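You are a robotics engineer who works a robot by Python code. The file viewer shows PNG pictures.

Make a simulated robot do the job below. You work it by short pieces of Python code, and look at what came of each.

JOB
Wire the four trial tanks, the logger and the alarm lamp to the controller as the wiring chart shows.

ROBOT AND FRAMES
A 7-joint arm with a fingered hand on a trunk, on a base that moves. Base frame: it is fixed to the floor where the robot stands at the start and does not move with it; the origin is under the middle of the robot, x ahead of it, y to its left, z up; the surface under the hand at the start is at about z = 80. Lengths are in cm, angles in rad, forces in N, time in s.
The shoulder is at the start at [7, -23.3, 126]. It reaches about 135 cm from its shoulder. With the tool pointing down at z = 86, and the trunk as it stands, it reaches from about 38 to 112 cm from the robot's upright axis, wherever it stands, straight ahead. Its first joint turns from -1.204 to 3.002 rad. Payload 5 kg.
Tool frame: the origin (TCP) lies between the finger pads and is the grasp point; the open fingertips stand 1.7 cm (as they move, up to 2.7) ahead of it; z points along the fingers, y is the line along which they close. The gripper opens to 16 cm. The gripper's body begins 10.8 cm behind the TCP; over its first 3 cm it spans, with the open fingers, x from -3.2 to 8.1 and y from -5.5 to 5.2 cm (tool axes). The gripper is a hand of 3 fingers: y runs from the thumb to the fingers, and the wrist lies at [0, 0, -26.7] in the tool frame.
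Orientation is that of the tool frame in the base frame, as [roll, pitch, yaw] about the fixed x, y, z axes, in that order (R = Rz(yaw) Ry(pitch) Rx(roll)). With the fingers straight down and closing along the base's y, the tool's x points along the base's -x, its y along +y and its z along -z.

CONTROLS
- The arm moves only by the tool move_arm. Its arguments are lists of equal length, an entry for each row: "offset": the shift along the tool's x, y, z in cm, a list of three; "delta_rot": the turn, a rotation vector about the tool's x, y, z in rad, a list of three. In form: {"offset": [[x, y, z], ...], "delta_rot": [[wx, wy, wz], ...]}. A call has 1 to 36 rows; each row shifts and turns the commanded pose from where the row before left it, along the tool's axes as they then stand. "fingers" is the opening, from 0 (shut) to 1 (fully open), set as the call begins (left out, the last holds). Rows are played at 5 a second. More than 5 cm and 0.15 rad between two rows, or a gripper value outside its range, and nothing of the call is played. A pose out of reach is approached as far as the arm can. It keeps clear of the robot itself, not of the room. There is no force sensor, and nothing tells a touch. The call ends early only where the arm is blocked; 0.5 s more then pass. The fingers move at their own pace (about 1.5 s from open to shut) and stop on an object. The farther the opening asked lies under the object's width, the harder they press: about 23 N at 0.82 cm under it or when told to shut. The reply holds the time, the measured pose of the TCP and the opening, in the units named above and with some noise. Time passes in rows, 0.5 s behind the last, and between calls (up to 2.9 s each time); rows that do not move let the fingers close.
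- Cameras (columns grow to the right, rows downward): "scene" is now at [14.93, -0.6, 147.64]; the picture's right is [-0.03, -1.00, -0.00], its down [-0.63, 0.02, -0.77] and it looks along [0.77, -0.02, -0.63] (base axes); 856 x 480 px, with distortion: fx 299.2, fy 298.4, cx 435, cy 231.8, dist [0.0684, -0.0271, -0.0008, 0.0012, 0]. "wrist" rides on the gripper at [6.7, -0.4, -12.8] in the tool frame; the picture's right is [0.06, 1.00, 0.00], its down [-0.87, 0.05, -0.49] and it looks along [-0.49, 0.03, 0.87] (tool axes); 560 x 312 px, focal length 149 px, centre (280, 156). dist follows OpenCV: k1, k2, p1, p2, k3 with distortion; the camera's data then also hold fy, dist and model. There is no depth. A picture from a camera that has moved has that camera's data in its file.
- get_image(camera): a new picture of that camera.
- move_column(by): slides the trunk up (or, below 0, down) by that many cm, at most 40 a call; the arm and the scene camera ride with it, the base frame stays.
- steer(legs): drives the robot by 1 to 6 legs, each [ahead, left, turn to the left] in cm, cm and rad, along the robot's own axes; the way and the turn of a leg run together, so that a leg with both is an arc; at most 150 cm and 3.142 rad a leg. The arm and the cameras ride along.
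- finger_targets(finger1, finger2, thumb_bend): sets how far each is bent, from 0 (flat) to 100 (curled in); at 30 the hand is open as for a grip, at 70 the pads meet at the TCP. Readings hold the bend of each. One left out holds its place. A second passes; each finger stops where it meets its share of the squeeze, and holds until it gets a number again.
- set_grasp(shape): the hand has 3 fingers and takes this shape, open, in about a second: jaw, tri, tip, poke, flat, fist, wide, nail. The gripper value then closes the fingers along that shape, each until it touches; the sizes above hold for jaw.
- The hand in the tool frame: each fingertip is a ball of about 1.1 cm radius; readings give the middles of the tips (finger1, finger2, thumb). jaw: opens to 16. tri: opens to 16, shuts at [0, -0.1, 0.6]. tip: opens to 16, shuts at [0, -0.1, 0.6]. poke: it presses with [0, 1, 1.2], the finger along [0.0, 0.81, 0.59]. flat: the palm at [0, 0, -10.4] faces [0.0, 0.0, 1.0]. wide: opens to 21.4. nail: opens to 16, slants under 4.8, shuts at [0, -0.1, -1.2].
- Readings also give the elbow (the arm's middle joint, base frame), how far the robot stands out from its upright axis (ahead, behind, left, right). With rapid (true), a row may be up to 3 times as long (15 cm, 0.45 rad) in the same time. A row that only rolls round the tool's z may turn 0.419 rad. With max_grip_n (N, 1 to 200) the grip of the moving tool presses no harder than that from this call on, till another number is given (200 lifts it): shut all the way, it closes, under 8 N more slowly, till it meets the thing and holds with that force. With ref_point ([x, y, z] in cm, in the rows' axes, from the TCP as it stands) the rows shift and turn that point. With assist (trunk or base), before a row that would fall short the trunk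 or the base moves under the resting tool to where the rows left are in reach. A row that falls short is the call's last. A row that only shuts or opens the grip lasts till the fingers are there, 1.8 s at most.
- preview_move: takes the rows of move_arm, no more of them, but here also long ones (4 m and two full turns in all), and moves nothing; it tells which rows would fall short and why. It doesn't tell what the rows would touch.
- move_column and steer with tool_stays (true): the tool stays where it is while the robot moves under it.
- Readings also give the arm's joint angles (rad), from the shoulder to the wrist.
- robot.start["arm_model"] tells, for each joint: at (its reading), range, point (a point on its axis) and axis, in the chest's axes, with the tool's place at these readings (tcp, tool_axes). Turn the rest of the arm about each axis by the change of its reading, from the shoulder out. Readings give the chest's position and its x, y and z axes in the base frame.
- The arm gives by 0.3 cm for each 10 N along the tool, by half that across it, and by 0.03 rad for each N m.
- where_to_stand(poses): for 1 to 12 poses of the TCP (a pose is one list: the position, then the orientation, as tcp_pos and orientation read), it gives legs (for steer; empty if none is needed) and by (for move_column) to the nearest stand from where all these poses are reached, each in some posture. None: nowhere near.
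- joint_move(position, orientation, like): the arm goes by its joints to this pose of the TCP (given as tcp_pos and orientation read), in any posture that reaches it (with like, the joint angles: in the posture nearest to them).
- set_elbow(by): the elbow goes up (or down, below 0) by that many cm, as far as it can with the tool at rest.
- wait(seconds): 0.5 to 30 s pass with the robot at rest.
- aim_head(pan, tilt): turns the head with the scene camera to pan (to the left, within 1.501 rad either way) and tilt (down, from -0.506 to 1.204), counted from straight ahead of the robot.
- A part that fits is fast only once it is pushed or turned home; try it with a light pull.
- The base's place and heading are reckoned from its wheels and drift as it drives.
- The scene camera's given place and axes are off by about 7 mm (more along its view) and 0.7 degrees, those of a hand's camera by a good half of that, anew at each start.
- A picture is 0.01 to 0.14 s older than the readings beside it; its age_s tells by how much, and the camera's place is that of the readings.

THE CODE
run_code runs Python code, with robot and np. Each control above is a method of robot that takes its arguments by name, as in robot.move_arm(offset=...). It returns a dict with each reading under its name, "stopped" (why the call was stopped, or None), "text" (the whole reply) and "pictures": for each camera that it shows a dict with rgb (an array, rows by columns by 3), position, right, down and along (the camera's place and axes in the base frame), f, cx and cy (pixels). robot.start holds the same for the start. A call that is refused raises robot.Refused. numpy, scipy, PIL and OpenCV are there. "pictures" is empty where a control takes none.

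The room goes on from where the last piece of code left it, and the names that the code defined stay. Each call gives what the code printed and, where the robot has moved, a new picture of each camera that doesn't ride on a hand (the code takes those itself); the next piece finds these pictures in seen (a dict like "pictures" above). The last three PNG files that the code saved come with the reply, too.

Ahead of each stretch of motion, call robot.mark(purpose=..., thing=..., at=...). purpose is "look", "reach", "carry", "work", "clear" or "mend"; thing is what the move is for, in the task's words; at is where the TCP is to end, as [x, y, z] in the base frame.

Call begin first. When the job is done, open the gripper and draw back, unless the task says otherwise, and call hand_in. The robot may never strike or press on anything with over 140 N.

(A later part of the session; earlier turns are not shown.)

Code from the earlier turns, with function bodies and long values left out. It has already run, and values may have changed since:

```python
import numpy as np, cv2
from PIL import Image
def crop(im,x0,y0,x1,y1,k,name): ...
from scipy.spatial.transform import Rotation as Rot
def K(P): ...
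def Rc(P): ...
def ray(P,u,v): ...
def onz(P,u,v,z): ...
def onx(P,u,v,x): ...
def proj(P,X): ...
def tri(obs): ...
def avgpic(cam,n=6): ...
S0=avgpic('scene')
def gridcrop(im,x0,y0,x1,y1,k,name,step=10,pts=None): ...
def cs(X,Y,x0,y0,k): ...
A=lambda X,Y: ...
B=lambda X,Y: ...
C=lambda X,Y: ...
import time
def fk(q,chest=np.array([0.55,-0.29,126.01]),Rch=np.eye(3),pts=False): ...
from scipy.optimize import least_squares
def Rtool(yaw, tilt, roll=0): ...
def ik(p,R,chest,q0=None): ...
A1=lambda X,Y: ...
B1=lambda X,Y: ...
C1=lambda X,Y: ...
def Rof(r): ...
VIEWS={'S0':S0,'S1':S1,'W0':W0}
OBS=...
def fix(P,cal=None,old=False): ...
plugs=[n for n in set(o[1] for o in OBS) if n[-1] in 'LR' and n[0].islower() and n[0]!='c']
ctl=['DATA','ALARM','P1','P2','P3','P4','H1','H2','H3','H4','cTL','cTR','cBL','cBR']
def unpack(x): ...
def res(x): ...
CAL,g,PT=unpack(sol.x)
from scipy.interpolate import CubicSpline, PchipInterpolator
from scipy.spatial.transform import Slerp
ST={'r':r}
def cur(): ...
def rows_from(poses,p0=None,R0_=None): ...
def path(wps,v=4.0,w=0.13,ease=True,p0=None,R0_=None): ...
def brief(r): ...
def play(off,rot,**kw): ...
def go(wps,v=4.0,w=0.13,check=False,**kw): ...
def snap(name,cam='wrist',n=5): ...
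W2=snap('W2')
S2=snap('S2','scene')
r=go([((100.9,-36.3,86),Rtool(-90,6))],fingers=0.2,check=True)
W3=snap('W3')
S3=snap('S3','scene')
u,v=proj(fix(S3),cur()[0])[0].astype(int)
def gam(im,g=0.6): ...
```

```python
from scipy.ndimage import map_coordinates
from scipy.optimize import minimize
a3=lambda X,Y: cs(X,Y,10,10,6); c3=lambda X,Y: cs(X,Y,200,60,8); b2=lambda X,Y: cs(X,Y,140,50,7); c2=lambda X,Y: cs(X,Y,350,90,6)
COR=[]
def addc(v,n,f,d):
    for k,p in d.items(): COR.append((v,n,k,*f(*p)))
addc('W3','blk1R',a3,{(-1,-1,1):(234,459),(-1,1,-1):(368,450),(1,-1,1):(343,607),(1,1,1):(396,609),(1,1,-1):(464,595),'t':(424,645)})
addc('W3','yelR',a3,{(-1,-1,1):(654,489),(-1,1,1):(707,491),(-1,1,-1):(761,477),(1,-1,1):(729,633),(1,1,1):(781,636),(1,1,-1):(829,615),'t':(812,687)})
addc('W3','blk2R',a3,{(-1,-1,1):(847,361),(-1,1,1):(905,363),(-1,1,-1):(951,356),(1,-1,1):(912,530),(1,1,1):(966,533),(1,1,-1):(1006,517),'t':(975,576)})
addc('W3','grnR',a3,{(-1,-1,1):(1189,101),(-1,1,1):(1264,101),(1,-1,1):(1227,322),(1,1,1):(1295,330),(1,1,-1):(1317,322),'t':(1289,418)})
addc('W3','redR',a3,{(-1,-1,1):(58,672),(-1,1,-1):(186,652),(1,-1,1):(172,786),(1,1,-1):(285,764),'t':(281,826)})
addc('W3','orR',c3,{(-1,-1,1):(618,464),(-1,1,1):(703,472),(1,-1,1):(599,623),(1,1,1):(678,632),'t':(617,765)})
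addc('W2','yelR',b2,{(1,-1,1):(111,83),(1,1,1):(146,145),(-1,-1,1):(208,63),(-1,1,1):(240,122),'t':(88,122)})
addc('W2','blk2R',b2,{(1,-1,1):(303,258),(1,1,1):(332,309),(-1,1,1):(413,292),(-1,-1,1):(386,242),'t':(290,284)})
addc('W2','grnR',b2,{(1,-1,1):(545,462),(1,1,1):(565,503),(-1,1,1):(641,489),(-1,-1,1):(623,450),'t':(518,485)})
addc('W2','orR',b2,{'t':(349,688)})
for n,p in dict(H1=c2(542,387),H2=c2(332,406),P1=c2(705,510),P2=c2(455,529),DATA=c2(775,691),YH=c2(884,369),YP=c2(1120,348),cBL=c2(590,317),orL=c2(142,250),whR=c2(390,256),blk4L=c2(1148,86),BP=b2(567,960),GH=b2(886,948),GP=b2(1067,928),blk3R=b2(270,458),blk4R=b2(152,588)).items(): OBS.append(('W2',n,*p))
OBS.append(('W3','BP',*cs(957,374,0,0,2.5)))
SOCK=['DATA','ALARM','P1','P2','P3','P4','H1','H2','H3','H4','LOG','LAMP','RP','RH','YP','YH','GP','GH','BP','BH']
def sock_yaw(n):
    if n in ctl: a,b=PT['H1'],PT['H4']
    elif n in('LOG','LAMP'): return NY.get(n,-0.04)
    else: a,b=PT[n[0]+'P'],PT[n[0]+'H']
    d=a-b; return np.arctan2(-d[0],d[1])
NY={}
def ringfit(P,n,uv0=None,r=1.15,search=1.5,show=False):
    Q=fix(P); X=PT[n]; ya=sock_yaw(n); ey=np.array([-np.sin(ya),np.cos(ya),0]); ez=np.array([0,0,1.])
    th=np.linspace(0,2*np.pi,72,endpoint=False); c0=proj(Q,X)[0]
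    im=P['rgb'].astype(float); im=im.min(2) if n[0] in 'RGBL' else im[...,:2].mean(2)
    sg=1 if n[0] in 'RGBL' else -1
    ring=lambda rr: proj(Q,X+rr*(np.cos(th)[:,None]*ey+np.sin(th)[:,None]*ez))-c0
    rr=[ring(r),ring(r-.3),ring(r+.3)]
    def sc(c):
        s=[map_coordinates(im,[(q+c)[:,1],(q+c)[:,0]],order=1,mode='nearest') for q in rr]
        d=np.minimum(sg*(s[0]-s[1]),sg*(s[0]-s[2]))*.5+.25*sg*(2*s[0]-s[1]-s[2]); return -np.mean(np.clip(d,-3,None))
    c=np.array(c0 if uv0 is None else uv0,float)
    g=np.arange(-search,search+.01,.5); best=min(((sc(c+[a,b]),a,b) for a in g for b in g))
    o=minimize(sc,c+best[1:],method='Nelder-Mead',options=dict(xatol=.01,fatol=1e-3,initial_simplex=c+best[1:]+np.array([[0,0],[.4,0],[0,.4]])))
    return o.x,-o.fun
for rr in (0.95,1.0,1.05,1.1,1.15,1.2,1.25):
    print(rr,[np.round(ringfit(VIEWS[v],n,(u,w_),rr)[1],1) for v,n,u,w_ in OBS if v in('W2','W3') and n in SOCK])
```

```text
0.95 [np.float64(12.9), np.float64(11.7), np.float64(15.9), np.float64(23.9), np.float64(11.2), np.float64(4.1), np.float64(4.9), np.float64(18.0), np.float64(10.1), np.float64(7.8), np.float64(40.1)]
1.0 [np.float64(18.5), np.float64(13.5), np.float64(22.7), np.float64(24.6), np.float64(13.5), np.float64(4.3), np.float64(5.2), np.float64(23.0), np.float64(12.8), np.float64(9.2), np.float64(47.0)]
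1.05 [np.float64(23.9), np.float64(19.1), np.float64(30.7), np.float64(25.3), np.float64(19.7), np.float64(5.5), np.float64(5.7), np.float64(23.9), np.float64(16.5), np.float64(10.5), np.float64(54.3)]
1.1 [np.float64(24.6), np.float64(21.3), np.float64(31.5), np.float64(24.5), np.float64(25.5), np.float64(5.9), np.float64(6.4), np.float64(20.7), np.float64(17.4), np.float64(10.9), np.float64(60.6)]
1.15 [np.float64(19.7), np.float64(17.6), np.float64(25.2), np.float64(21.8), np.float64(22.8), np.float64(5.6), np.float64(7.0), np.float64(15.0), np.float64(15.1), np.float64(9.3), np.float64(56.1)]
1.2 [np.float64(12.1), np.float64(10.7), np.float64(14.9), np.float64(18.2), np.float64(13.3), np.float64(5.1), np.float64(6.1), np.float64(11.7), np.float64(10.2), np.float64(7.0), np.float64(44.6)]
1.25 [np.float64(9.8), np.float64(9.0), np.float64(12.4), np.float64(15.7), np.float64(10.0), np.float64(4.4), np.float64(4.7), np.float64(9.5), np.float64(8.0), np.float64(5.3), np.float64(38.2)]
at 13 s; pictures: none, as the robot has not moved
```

```python
RR=1.09
newO=[]
for v,n,u,w_ in OBS:
    if n in SOCK:
        c,s=ringfit(VIEWS[v],n,(u,w_),RR,search=0.5)
        if np.linalg.norm(c-[u,w_])<0.9: u,w_=c
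    newO.append((v,n,u,w_))
OBS=newO
for v,n in [('S2','P3'),('S2','LAMP'),('S3','GP'),('S3','GH')]:
    c,s=ringfit(VIEWS[v],n,None,RR); OBS.append((v,n,*c))
def ptype(n): return 'blk' if n.startswith('blk') else 'or' if n.startswith('or') else 'wh' if n.startswith('wh') else 'col'
DIM=dict(blk=np.array([3.,1.3,1.3,.95]),col=np.array([3.,1.3,1.3,1.4]),**{'or':np.array([3.,1.3,1.3,3.])},wh=np.array([3.,1.6,.9,1.2]))
YAW={n:(np.pi/2 if n[-1]=='L' else -np.pi/2) for n in plugs}; YAW['whR']=-np.pi/2; YAW['bluR']=-1.2
def corner(c,ya,d,k):
    a=np.array([np.cos(ya),np.sin(ya),0]); b=np.array([-a[1],a[0],0])
    if k=='t': return c+a*(d[0]/2+d[3])
    return c+a*k[0]*d[0]/2+b*k[1]*d[1]/2+np.array([0,0,k[2]*d[2]/2])
def pj(Q,X):
    c=(np.atleast_2d(X)-Q['position'])@np.array([Q['right'],Q['down'],Q['along']]).T
    x,y=c[:,0]/c[:,2],c[:,1]/c[:,2]
    if 'dist' in Q:
        k1,k2,p1,p2,k3=Q['dist']; r2=x*x+y*y; m=1+k1*r2+k2*r2*r2
        x,y=x*m+2*p1*x*y+p2*(r2+2*x*x),y*m+p1*(r2+2*y*y)+2*p2*x*y
    return np.stack([Q['f']*x+Q['cx'],Q.get('fy',Q['f'])*y+Q['cy']],1)
CAL['k']=np.zeros(3); CAL['ks']=np.zeros(3); G=np.array(g); DV={}
def fix(P,cal=None,old=False,dv=None):
    cal=cal or CAL
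    sc_='dist' in P
    c=cal['s'] if sc_ else cal['w']
    if dv is not None: c=c+dv
    if '_R' not in P: P['_R']=Rc(P)
    R=P['_R']; o=np.array(P['position'])+R@c[:3]; R=R@Rot.from_rotvec(c[3:]).as_matrix()
    if old:
        Rz=Rot.from_rotvec([0,0,cal['d'][2]]).as_matrix(); o=Rz@o+np.r_[cal['d'][:2],0]; R=Rz@R
    k=cal['ks'] if sc_ else cal['k']
    Q=dict(P); Q.pop('_R'); Q.update(position=o,right=R[:,0],down=R[:,1],along=R[:,2],f=P['f']*(1+k[0]),cx=P['cx']+k[1],cy=P['cy']+k[2])
    if sc_: Q['fy']=P['fy']*(1+k[0])
    return Q
EXTRA=[]
def BA(verbose=True):
    global CAL,G,PT,DIM,YAW,DV,BASOL
    cn=sorted(set(c[1] for c in COR)); nm=sorted(set(o[1] for o in OBS)|set(cn)); vs=sorted(set(o[0] for o in OBS)|set(c[0] for c in COR)); ty=sorted(DIM)
    x0=np.concatenate([CAL['w'],CAL['s'],CAL['d'],CAL['k'],CAL['ks'],G]+[DIM[t] for t in ty]+[PT[n] for n in nm]+[[YAW[n] for n in cn]]+[DV.get(v,np.zeros(6)) for v in vs])
    ob={v:[o for o in OBS if o[0]==v] for v in vs}; co={v:[c for c in COR if c[0]==v] for v in vs}
    uv={v:np.array([o[2:] for o in ob[v]]+[c[3:] for c in co[v]]) for v in vs}
    sg={v:np.array([.2 if o[1] in SOCK else .6 for o in ob[v]]+[.5 for c in co[v]])[:,None] for v in vs}
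    D0=dict(blk=[3,1.3,1.3,.95],col=[3,1.3,1.3,1.4],wh=[3,1.6,.9,1.2]); D0['or']=[3,1.3,1.3,3]
    def un(x):
        cal=dict(w=x[:6],s=x[6:12],d=x[12:15],k=x[15:18],ks=x[18:21]); g=x[21:24]; i=24
        dim={t:x[i+4*j:i+4*j+4] for j,t in enumerate(ty)}; i+=4*len(ty)
        pt={n:x[i+3*j:i+3*j+3] for j,n in enumerate(nm)}; i+=3*len(nm)
        ya={n:x[i+j] for j,n in enumerate(cn)}; i+=len(cn)
        return cal,g,dim,pt,ya,{v:x[i+6*j:i+6*j+6] for j,v in enumerate(vs)}
    def f(x,rep=False):
        cal,g,dim,pt,ya,dv=un(x); out=[]
        for v in vs:
            Q=fix(VIEWS[v],cal,v in('S0','W0'),dv[v])
            X=[pt[o[1]] for o in ob[v]]+[corner(pt[c[1]],ya[c[1]],dim[ptype(c[1])],c[2]) for c in co[v]]
            e=pj(Q,np.array(X))-uv[v]; out.append((e/sg[v]).ravel()); out.append(dv[v]/np.array([.03]*3+[.001]*3))
            if rep: print(v,len(e),'rms %.2f'%np.sqrt((e**2).mean()),'dv',dv[v].round(3),[((ob[v]+co[v])[i][1],e[i].round(1).tolist()) for i in np.where(np.abs(e/sg[v]).max(1)>3)[0]])
        out+=[cal['w'][:3]/.25,cal['w'][3:]/.005,cal['s'][:3]/.6,cal['s'][3:]/.01,cal['d']/[1,1,.02],(cal['k']-[0,-.25,-.25])/[.004,.5,.5],(cal['ks']-[0,-.25,-.25])/[.004,.7,.7]]
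        out+=[(dim[t]-D0[t])/.3 for t in ty]
        out.append([(pt[n][2]-g[0]-dim[ptype(n)][2]/2)/.03 for n in nm if n[0].islower() and n[0]!='c']+[(pt[n][2]-g[0])/.15 for n in('cBL','cBR')]+[(pt[n][0]-g[1]-g[2]*pt[n][1])/(.02 if n in SOCK else .1) for n in ctl])
        out.append([(pt[a][2]-pt[b][2])/.015 for a,b in[('H1','H2'),('H2','H3'),('H3','H4'),('P1','P2'),('P2','P3'),('P3','P4'),('DATA','ALARM'),('RP','RH'),('RH','YP'),('YP','YH'),('YH','GP'),('GP','GH'),('GH','BP'),('BP','BH')]])
        out.append([(pt['H%d'%i][1]-pt['P%d'%i][1])/.015 for i in(1,2,3,4)]+[(pt['H1'][1]-2*pt['H2'][1]+pt['H3'][1])/.015,(pt['H2'][1]-2*pt['H3'][1]+pt['H4'][1])/.015])
        dd=[np.linalg.norm(pt[c+'P']-pt[c+'H']) for c in 'RYGB']; out.append(np.diff(dd)/.02)
        for e in EXTRA: out.append(e(cal,g,dim,pt))
        return np.concatenate(out)
    s=least_squares(f,x0,loss='soft_l1',f_scale=1.5,x_scale='jac',max_nfev=40); BASOL=s
    CAL,G,DIM,pt,ya,DV=un(s.x); PT.update(pt); YAW.update(ya)
    sd=un(np.sqrt(np.diag(np.linalg.inv(s.jac.T@s.jac))))
    if verbose:
        f(s.x,True); print(CAL); print('sd',sd[0]['w'],sd[1]); print('G',G); print(DIM)
        for n in SOCK: print(n,PT[n].round(2),sd[3][n].round(2),'yaw %.1f'%np.degrees(sock_yaw(n)))
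t=time.time(); BA(); print(time.time()-t)
for n in sorted(plugs): print(n,PT[n].round(2),round(np.degrees(YAW[n]),1))
```

```text
S0 44 rms 0.20 dv [ 0.    -0.004 -0.002  0.    -0.    -0.   ] []
S1 42 rms 0.17 dv [-0.001  0.001  0.003  0.    -0.     0.   ] []
S2 2 rms 0.06 dv [-0.002  0.003 -0.001 -0.    -0.    -0.   ] []
S3 2 rms 0.04 dv [ 0.003 -0.001 -0.001  0.     0.    -0.   ] []
W0 35 rms 0.23 dv [ 0.001  0.    -0.001 -0.     0.     0.   ] []
W2 32 rms 0.45 dv [-0.001 -0.004  0.002  0.    -0.    -0.001] []
W3 37 rms 0.34 dv [ 0.003  0.001 -0.002  0.    -0.     0.   ] []
{'w': array([ 0.159, -0.288, -0.114,  0.001, -0.005, -0.003]), 's': array([ 0.152, -0.297, -0.183, -0.015, -0.008,  0.01 ]), 'd': array([ 0.403,  0.269, -0.002]), 'k': array([-0.   , -0.821, -0.474]), 'ks': array([-0.001, -0.374, -0.559])}
sd [0.099 0.192 0.214 0.003 0.002 0.003] [0.283 0.15  0.005]
G [ 80.217 109.422   0.046]
{'blk': array([2.65 , 1.02 , 1.12 , 0.926]), 'col': array([2.655, 1.079, 1.117, 1.389]), 'or': array([2.626, 1.236, 1.194, 3.055]), 'wh': array([3.   , 1.6  , 1.045, 1.2  ])}
DATA [109.98  12.14  95.88] [0.19 0.18 0.28] yaw -2.6
ALARM [109.34  -1.82  95.88] [0.14 0.15 0.28] yaw -2.6
P1 [110.14  15.64  89.91] [0.2  0.19 0.28] yaw -2.6
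P2 [109.82   8.65  89.91] [0.17 0.17 0.28] yaw -2.6
P3 [109.5    1.65  89.9 ] [0.15 0.15 0.28] yaw -2.6
P4 [109.17  -5.33  89.9 ] [0.14 0.14 0.28] yaw -2.6
H1 [110.14  15.64  83.9 ] [0.2  0.19 0.29] yaw -2.6
H2 [109.82   8.65  83.91] [0.17 0.17 0.29] yaw -2.6
H3 [109.5    1.65  83.91] [0.15 0.15 0.29] yaw -2.6
H4 [109.18  -5.33  83.91] [0.14 0.14 0.29] yaw -2.6
LOG [113.55  15.46 105.11] [0.28 0.2  0.31] yaw -2.3
LAMP [113.8  -6.5 105. ] [0.43 0.16 0.36] yaw -2.3
RP [109.77  53.19  84.  ] [0.34 0.28 0.29] yaw 1.8
RH [109.99  46.22  84.  ] [0.32 0.27 0.29] yaw 1.8
YP [111.68  33.61  84.  ] [0.27 0.23 0.29] yaw -3.2
YH [111.29  26.64  84.  ] [0.24 0.22 0.29] yaw -3.2
GP [113.52 -16.89  83.99] [0.15 0.14 0.29] yaw -0.2
GH [113.49 -23.87  83.99] [0.14 0.14 0.29] yaw -0.2
BP [111.88 -36.2   84.  ] [0.14 0.13 0.29] yaw -2.1
BH [111.63 -43.18  84.  ] [0.17 0.14 0.29] yaw -2.1
14.650869846343994
blk1L [78.35 42.16 80.77] 90.0
blk1R [ 76.5  -33.75  80.77] -453.3
blk2L [87.93 44.51 80.78] 90.0
blk2R [ 88.08 -31.6   80.77] -89.7
blk3L [91.68 38.84 80.78] 90.0
blk3R [ 92.31 -37.32  80.78] -90.0
blk4L [103.42  31.94  80.78] 90.0
blk4R [ 95.56 -43.9   80.78] -90.0
bluL [83.18 49.36 80.77] 90.0
bluR [ 74.77 -24.69  80.78] -68.8
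grnL [94.09 48.15 80.77] 90.0
grnR [ 94.48 -28.04  80.77] -89.2
orL [103.73   2.39  80.81] 90.0
orR [100.68 -35.65  80.81] -93.8
redL [71.13 38.06 80.78] 90.0
redR [ 69.52 -38.12  80.77] -90.3
whL [105.9   49.5   80.74] 90.0
whR [105.83  11.22  80.74] -90.0
yelL [84.04 42.4  80.78] 90.0
yelR [ 83.76 -33.77  80.78] -90.2
at 13 s; pictures: none, as the robot has not moved
```

```python
def fing(**kw):
    r=robot.finger_targets(**kw); ST['r']=r; brief(r); return r
r=fing(finger1=85,finger2=63,thumb_bend=63); print(r['text'])
W4=snap('W4'); S4=snap('S4','scene')
crop(gam(W4['rgb']),0,0,560,312,2.5,'a.png')
gridcrop(gam(W4['rgb']),200,80,360,220,8,'c.png')
u,v=proj(fix(S4),cur()[0])[0].astype(int)
gridcrop(gam(S4['rgb'],.7),u-50,v-65,u+50,v+35,10,'b.png')
```

```text
t 14.6 tcp [100.61, -36.22, 85.8] yaw -90.2 tilt 6.0 roll -0.3 w 0.87 bend [77.0, 71.0, 63.0] tips [[1.43, 0.09, -1.15], [-1.47, 1.5, -0.3], [0.03, -1.55, -0.59]] q [ 1.96  0.89 -2.29  1.63 -1.23  0.14  2.26]  
clock: 14.6
tcp_pos: [100.61, -36.22, 85.8]
orientation: [-3.137, 0.104, 1.567]
grip_width: 0.87
shape: fingers
bend: [77.0, 71.0, 63.0]
fingertips: [[1.43, 0.09, -1.15], [-1.47, 1.5, -0.3], [0.03, -1.55, -0.59]]
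joint angles: [1.965, 0.892, -2.286, 1.627, -1.227, 0.136, 2.26]
elbow: [65.03, -50.15, 138.12]
trunk travel left (down, up): [-65.0, 29.0]
robot x, y, heading: [22.12, 14.81, 0.006]
stands out: [85.7, 28.0, 28.0, 75.9]
chest position: [22.8, 14.22, 125.86]
chest axes: [[1.0, 0.0035, -0.0044], [-0.0035, 1.0, 0.0052], [0.0045, -0.0052, 1.0]]
head pan, tilt: [-0.129, 0.559]
at 15 s; pictures: scene, a.png, c.png, b.png
```

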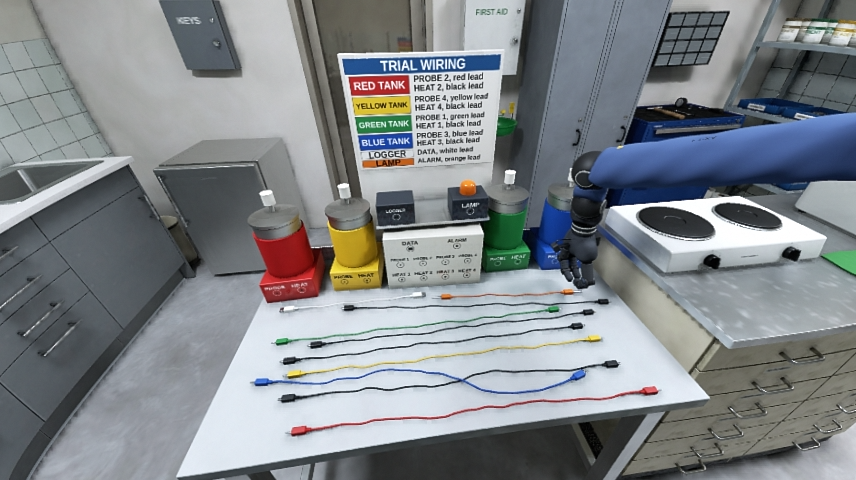

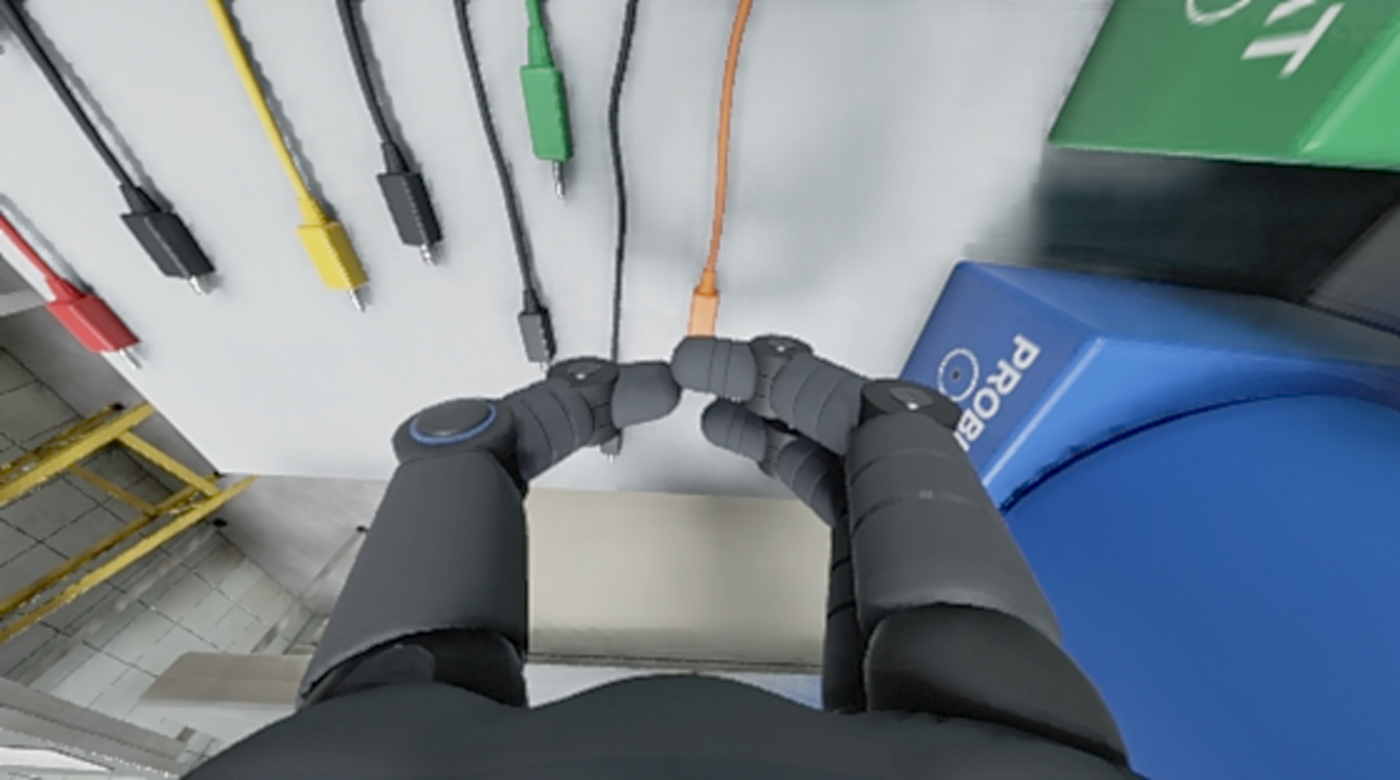

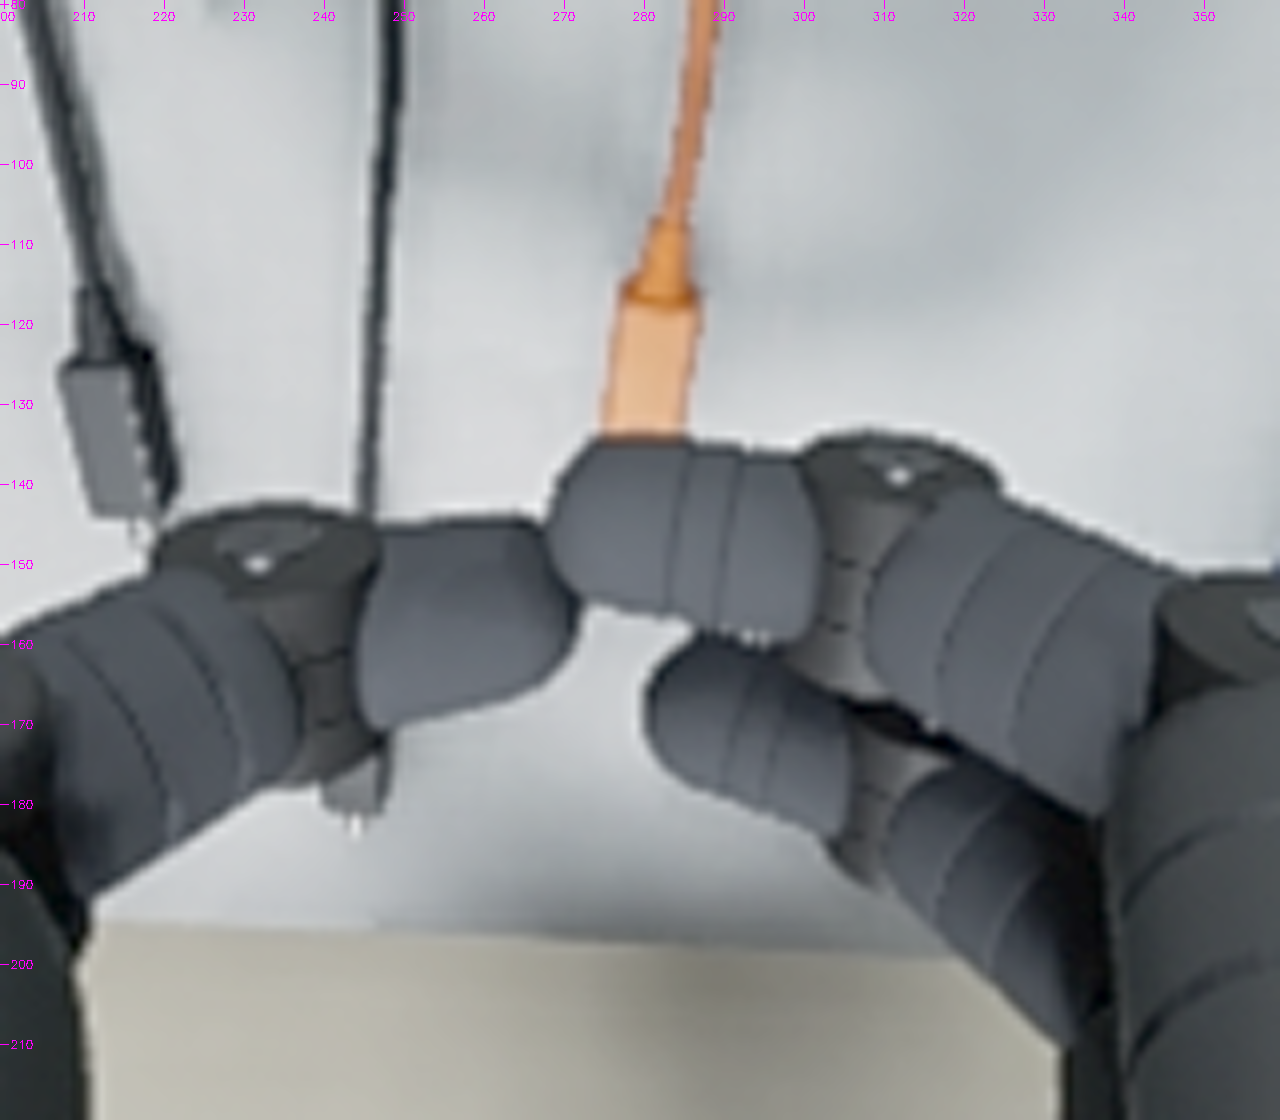

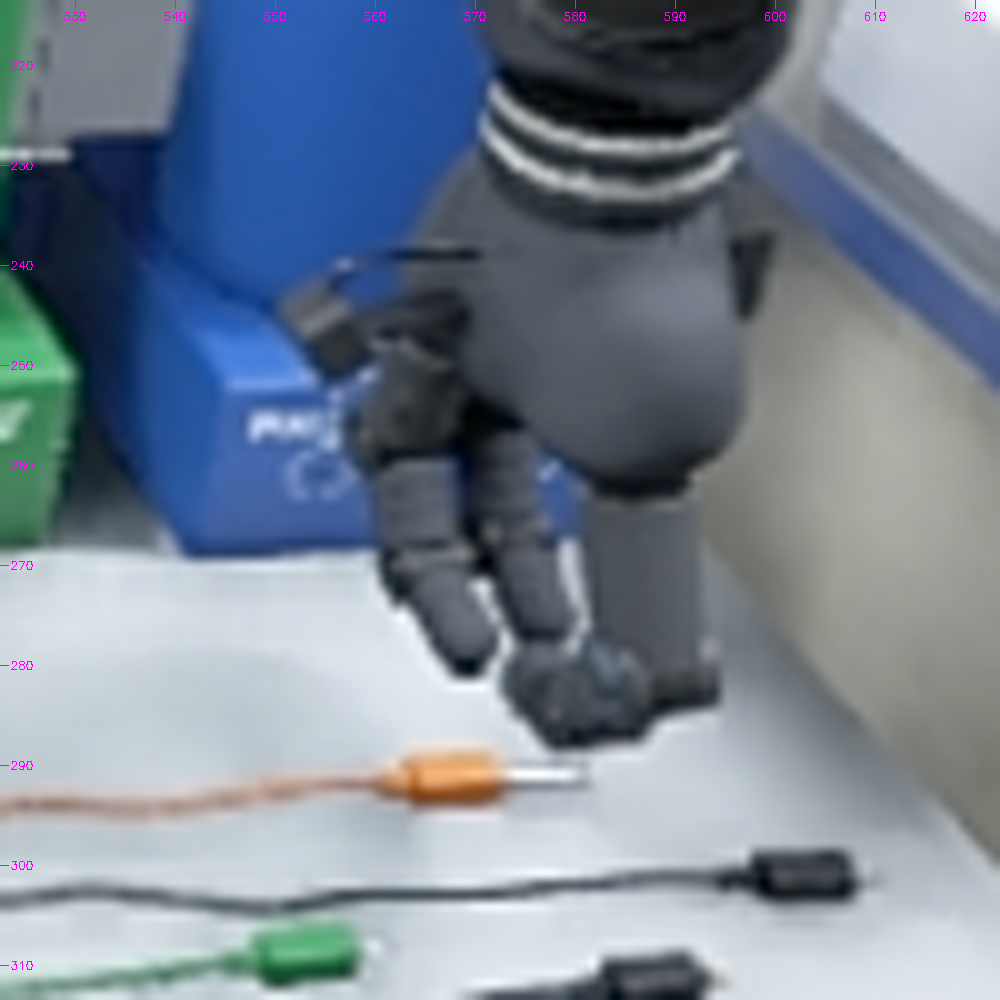

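```python
r=robot.wait(seconds=0.5); brief(r)
r=fing(finger2=55,thumb_bend=55)
r=robot.wait(seconds=0.5); brief(r); ST['r']=r
W5=snap('W5')
crop(gam(W5['rgb']),0,0,560,312,2.5,'a.png')
```

```text
t 15.1 tcp [100.61, -36.22, 85.8] yaw -90.2 tilt 6.0 roll -0.3 w 0.68 bend [80.0, 66.0, 63.0] tips [[1.55, -0.67, -1.36], [-1.48, 2.03, 0.34], [0.02, -1.75, -0.32]] q [ 1.96  0.89 -2.29  1.63 -1.23  0.14  2.26]  
t 16.2 tcp [100.61, -36.22, 85.8] yaw -90.2 tilt 6.0 roll -0.3 w 1.2 bend [85.0, 55.0, 57.0] tips [[1.57, -1.64, -1.97], [-1.48, 3.98, 0.61], [0.0, -3.07, -0.36]] q [ 1.96  0.89 -2.29  1.63 -1.23  0.14  2.26]  
t 16.7 tcp [100.61, -36.22, 85.8] yaw -90.2 tilt 6.0 roll -0.3 w 1.07 bend [85.0, 55.0, 56.0] tips [[1.57, -1.64, -1.97], [-1.48, 3.98, 0.61], [0.05, -2.99, -0.42]] q [ 1.96  0.89 -2.29  1.63 -1.23  0.14  2.26]
at 17 s; pictures: scene, a.png
```

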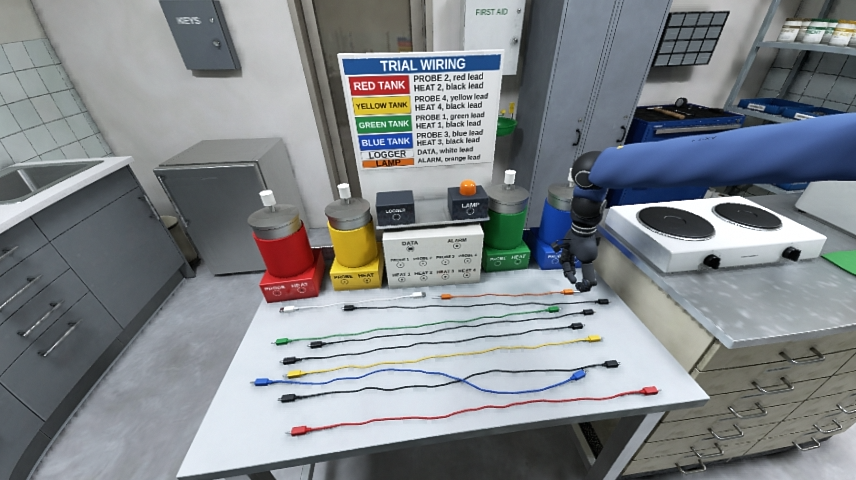

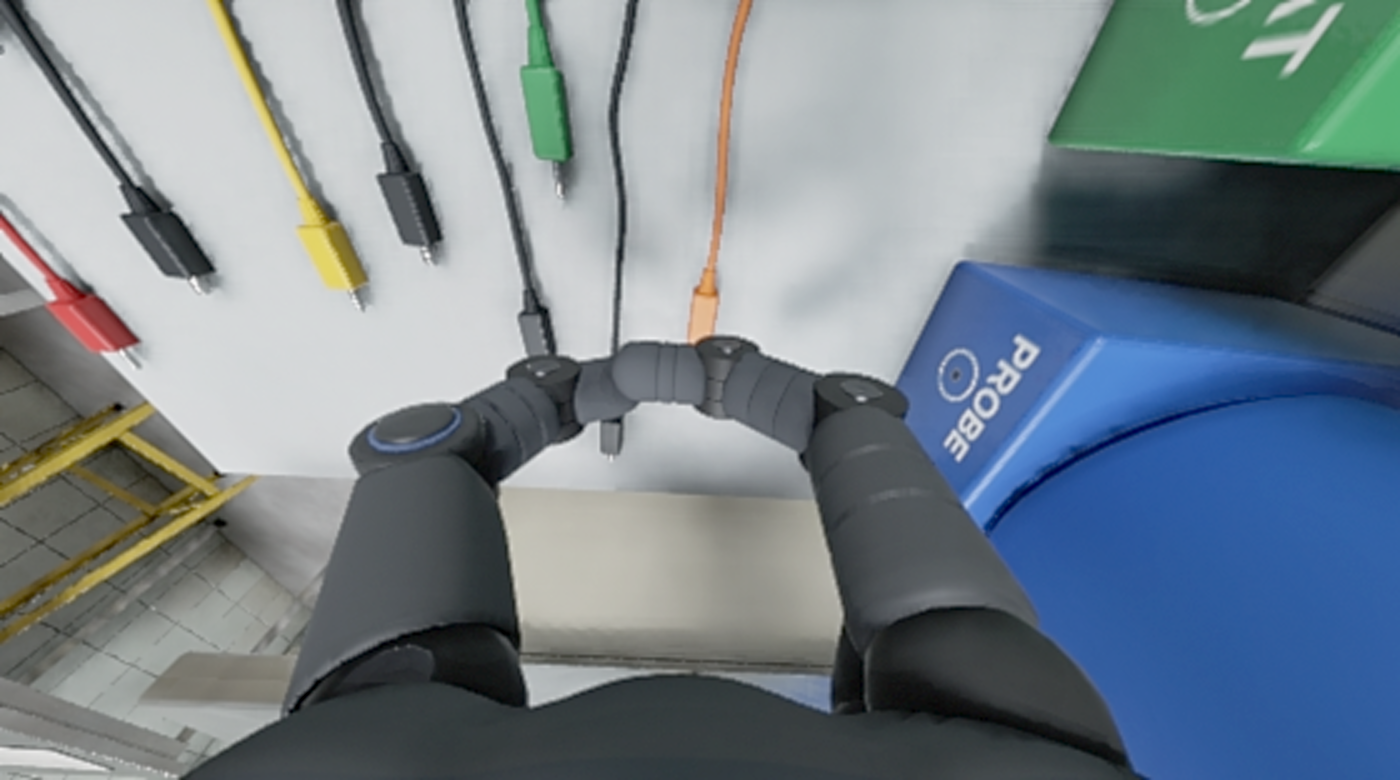

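```python
def Rpt(theta,psi=26.6):
    s,c=np.sin(np.radians(psi)),np.cos(np.radians(psi)); t=np.radians(theta)
    left=np.array([-s,c,0.]); f0=np.array([-c,-s,0.]); z=np.array([0,0,1.])
    pin=f0*np.cos(t)+z*np.sin(t); up=np.cross(pin,left); return np.array([pin,left,up]).T
PC=np.array([-0.75,-0.05,0.55]); TH=24
def Rz(a): return Rot.from_euler('z',a,degrees=True).as_matrix()
def pinch_pose(P,yaw,theta=None,psi=26.6,roll=0):
    R=Rz(yaw)@Rot.from_euler('x',roll,degrees=True).as_matrix()@Rpt(TH if theta is None else theta,psi).T; return np.array(P,float)-R@PC,R
def pinch_now():
    p,R=cur(); return p+R@PC
ya=np.degrees(YAW['orR']); a=Rz(ya)[:,0]
tgt=PT['orR']-0.6*a; tgt[2]=84.5
robot.mark(purpose='reach',thing='orange lead',at=[100.7,-35,81.5])
r=go([pinch_pose(tgt,ya)],fingers=0.225,w=0.1); print(r['shape'])
r=fing(finger2=62,thumb_bend=62)
r=robot.wait(seconds=0.8); brief(r); ST['r']=r
print(pinch_now(),tgt)
W6=snap('W6'); S6=snap('S6','scene')
crop(gam(W6['rgb']),0,0,560,312,2.5,'a.png')
gridcrop(gam(W6['rgb']),200,80,360,220,8,'c.png')
u,v=proj(fix(S6),cur()[0])[0].astype(int)
gridcrop(gam(S6['rgb'],.7),u-60,v-65,u+40,v+35,10,'b.png')
```

```text
t 18.5 tcp [100.61, -34.22, 84.85] yaw -68.9 tilt 21.4 roll -10.3 w 3.38 bend [66.0, 66.0, 50.0] tips [[1.5, 2.8, -1.16], [-1.52, 2.82, -1.19], [-0.02, -3.0, -1.31]] q [ 1.96  0.68 -2.4   1.66 -1.33  0.    2.05]  
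nail
t 19.8 tcp [100.59, -34.24, 84.84] yaw -69.0 tilt 21.3 roll -10.4 w 3.29 bend [66.0, 70.0, 63.0] tips [[1.5, 2.8, -1.16], [-1.43, 1.64, -0.22], [0.0, -1.74, -0.66]] q [ 1.96  0.68 -2.4   1.66 -1.33  0.    2.05]  
t 20.6 tcp [100.59, -34.25, 84.84] yaw -69.0 tilt 21.3 roll -10.4 w 3.3 bend [66.0, 63.0, 63.0] tips [[1.5, 2.8, -1.16], [-1.49, 2.57, 0.59], [-0.01, -1.7, -0.59]] q [ 1.96  0.68 -2.4   1.66 -1.33  0.    2.05]  
[100.827 -35.123  84.619] [100.722 -35.051  84.5  ]
at 21 s; pictures: scene, a.png, c.png, b.png
```

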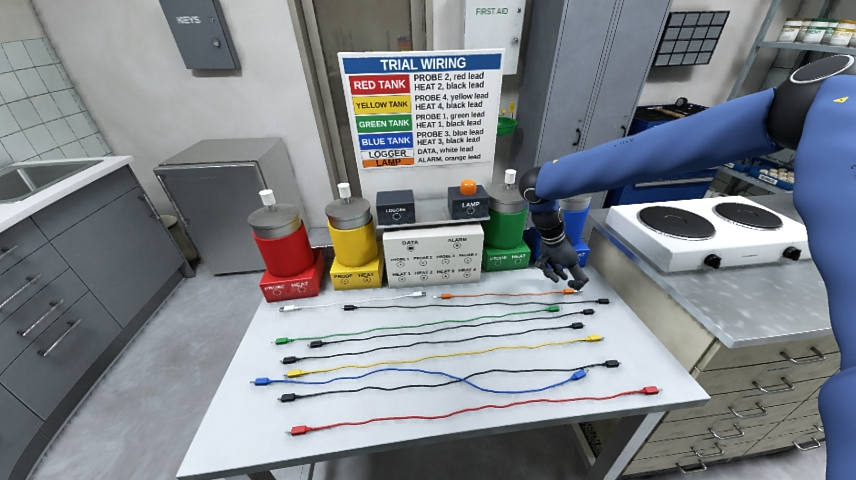

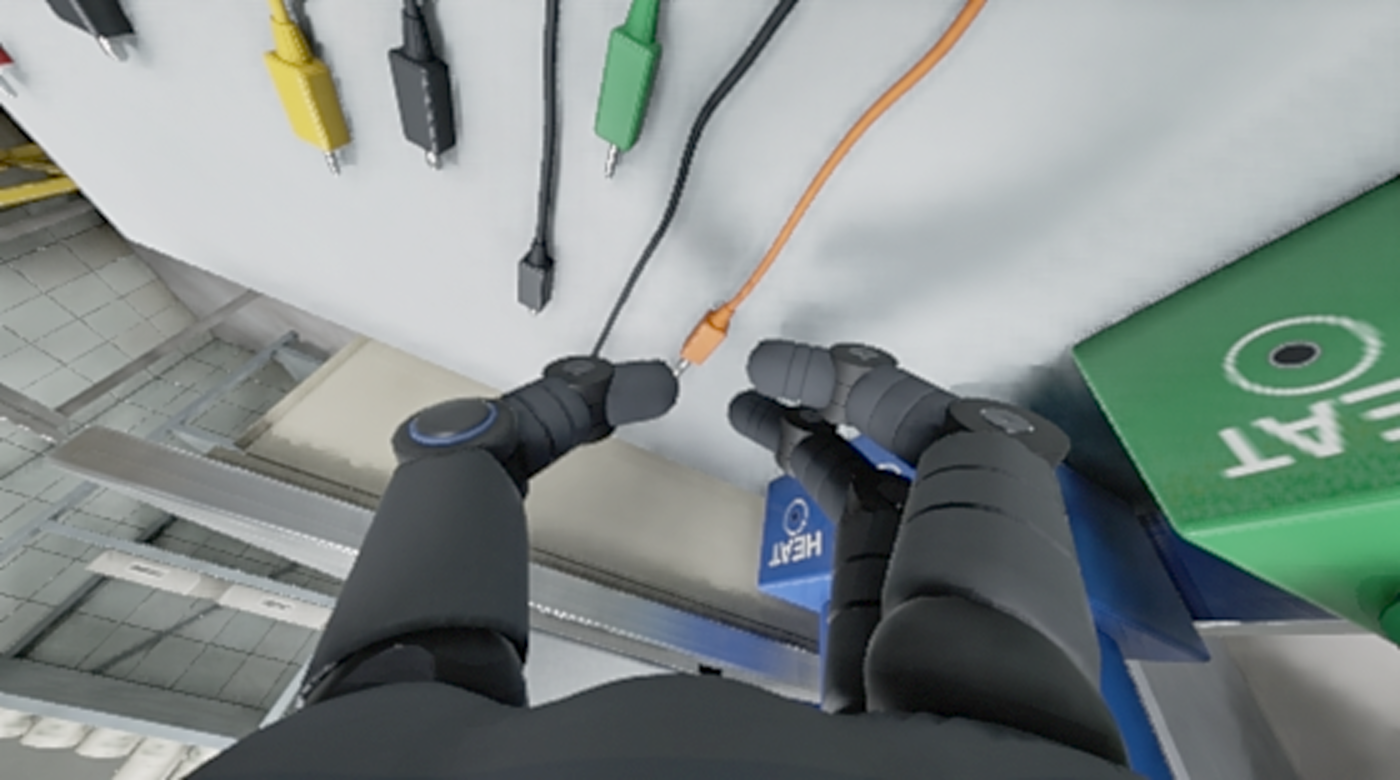

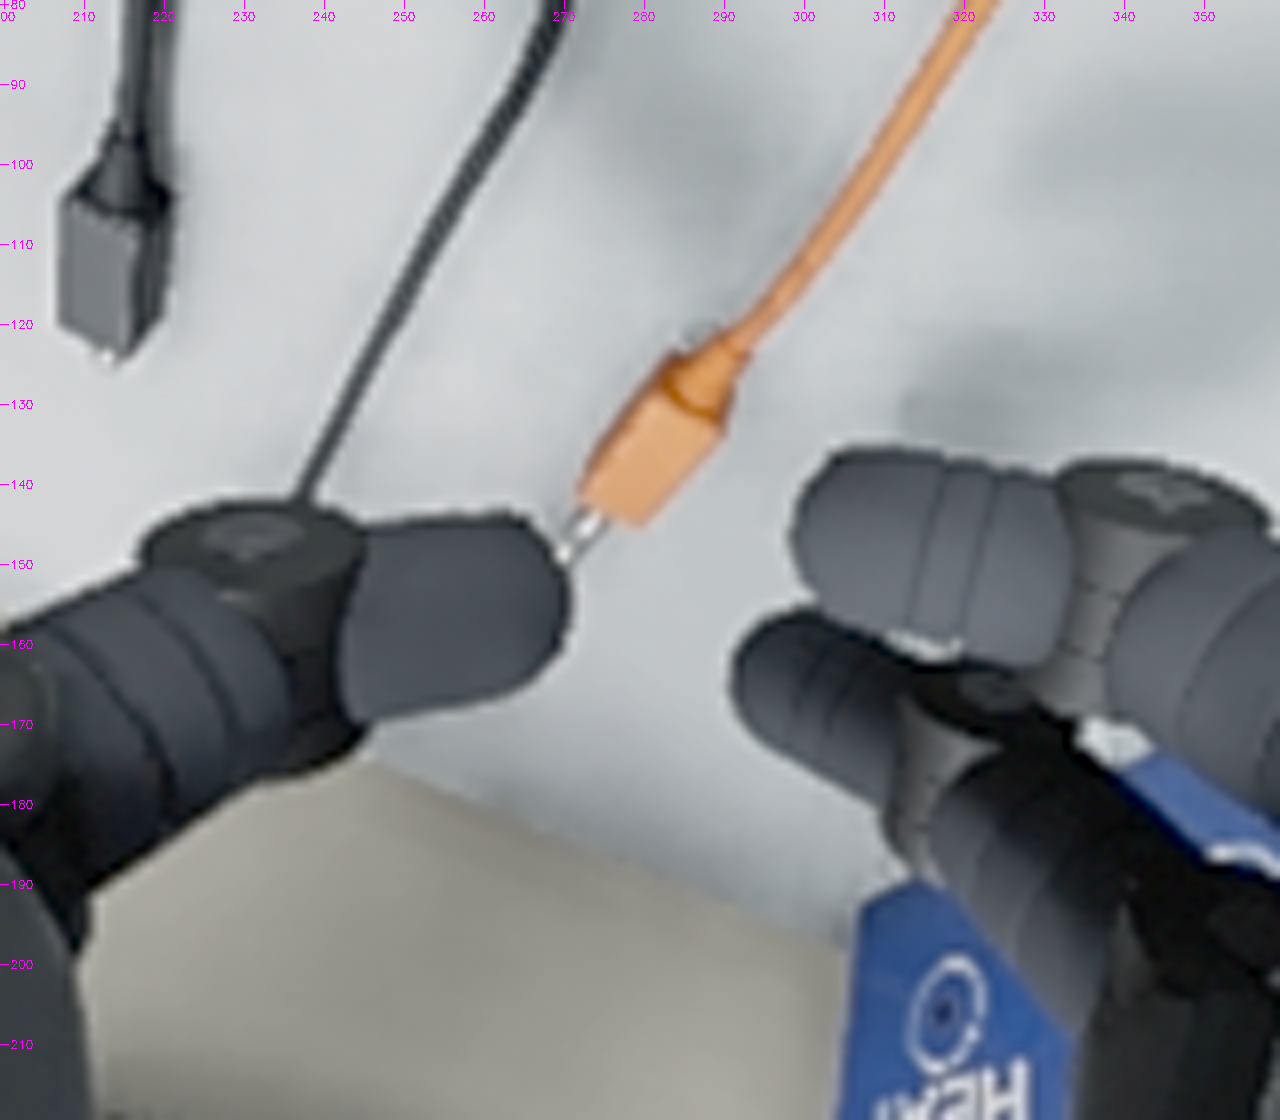

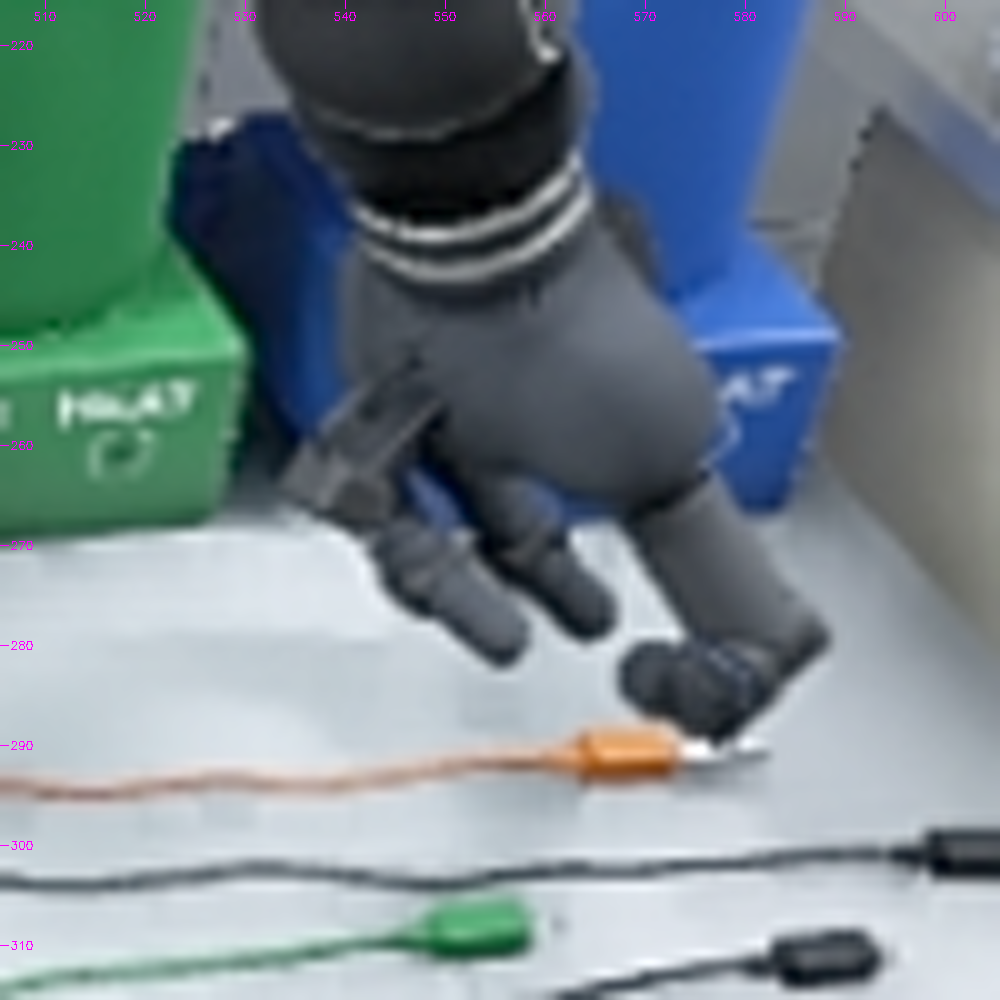

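```python
def totool(r,X): return (np.array(X)-np.array(r['tcp_pos']))@Rof(r)
def ontoolx(P,r,u,v,x,old=False):
    Q=fix(P,old=False); d=ray(Q,u,v)@Rof(r); o=totool(r,Q['position']); return o+d*(x-o[0])/d[0]
r0=robot.start
print('cam in tool',totool(ST['r'],fix(W6)['position']))
z=lambda X,Y: cs(X,Y,380,80,10)
for n,p,x in [('f base',z(345,310),2.7),('f pip',z(205,565),2.75),('f dip',z(160,745),2.65),('f tip',z(152,825),1.5),('t base',z(705,290),1.5),('t pip',z(860,535),1.8),('t dip',z(925,695),1.3),('t tip',z(935,770),0)]:
    print(n,ontoolx(S0,r0,*p,x).round(2))
q=lambda X,Y: cs(X,Y,0,0,2.5)
for nm,P,pts in [('W3',W3,dict(fd=(855,351),fp=(1000,415),td=(535,368),tp=(380,428))),('W5',W5,dict(fd=(724,344),fp=(858,386),td=(541,365),tp=(413,424))),('W6',W6,dict(fd=(863,352),fp=(1005,418),td=(579,367),tp=(450,418)))]:
    for k,p in pts.items(): print(nm,k,[ontoolx(P,P['r'],*q(*p),x).round(2) for x in ((2.5,2.8) if k[0]=='f' else (1.2,1.5,1.9))])
# tips drawn into the hand picture
Q=fix(W6); r=W6['r']; T=np.array(r['tcp_pos'])+np.array(r['fingertips'])@Rof(r).T
im=gridcrop(gam(W6['rgb']),200,80,360,220,8,None)
for t,rad in zip(T,(1.1,1.1,1.2)):
    c=pj(Q,t)[0]; d=np.linalg.norm(t-Q['position']); cv2.circle(im,(int((c[0]-200+.5)*8),int((c[1]-80+.5)*8)),int(8*148.6*rad/d),(255,255,0),1)
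for n in ('orR','blk3R'):
    for k in [(a,b,c) for a in(-1,1) for b in(-1,1) for c in(-1,1)]+['t']:
        c=pj(Q,corner(PT[n],YAW[n],DIM[ptype(n)],k))[0]; cv2.circle(im,(int((c[0]-200+.5)*8),int((c[1]-80+.5)*8)),2,(255,0,0),-1)
Image.fromarray(im).save('a.png')
gridcrop(gam(W6['rgb'],.8),90,0,280,130,7,'b.png')
gridcrop(gam(W6['rgb'],.8),420,100,560,220,8,'c.png')
```

```text
cam in tool [  6.924  -0.189 -12.749]
f base [  2.7    3.59 -10.9 ]
f pip [ 2.75  6.89 -5.75]
f dip [ 2.65  8.28 -1.64]
f tip [1.5  8.81 0.87]
t base [  1.5   -3.77 -10.72]
t pip [ 1.8  -7.2  -5.64]
t dip [ 1.3  -8.94 -1.71]
t tip [ 0.   -9.5   0.76]
W3 fd [array([ 2.5 ,  4.87, -1.84]), array([ 2.8 ,  4.52, -2.58])]
W3 fp [array([ 2.5 ,  7.13, -5.3 ]), array([ 2.8 ,  6.62, -5.81])]
W3 td [array([ 1.2 , -5.43, -1.87]), array([ 1.5 , -5.16, -2.44]), array([ 1.9, -4.8, -3.2])]
W3 tp [array([ 1.2 , -7.74, -5.48]), array([ 1.5 , -7.36, -5.86]), array([ 1.9 , -6.84, -6.37])]
W5 fd [array([ 2.5 ,  0.73, -1.85]), array([ 2.8 ,  0.66, -2.58])]
W5 fp [array([ 2.5 ,  4.13, -4.16]), array([ 2.8 ,  3.84, -4.74])]
W5 td [array([ 1.2 , -5.29, -1.5 ]), array([ 1.5 , -5.03, -2.09]), array([ 1.9 , -4.68, -2.87])]
W5 tp [array([ 1.2 , -7.11, -5.13]), array([ 1.5 , -6.75, -5.52]), array([ 1.9 , -6.27, -6.05])]
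W6 fd [array([ 2.5 ,  5.18, -1.93]), array([ 2.8 ,  4.82, -2.67])]
W6 fp [array([ 2.5 ,  7.21, -5.45]), array([ 2.8 ,  6.71, -5.94])]
W6 td [array([ 1.2 , -3.95, -1.57]), array([ 1.5 , -3.76, -2.16]), array([ 1.9 , -3.49, -2.94])]
W6 tp [array([ 1.2 , -6.3 , -4.86]), array([ 1.5 , -5.98, -5.28]), array([ 1.9 , -5.56, -5.83])]
at 21 s; pictures: a.png, b.png, c.png
```

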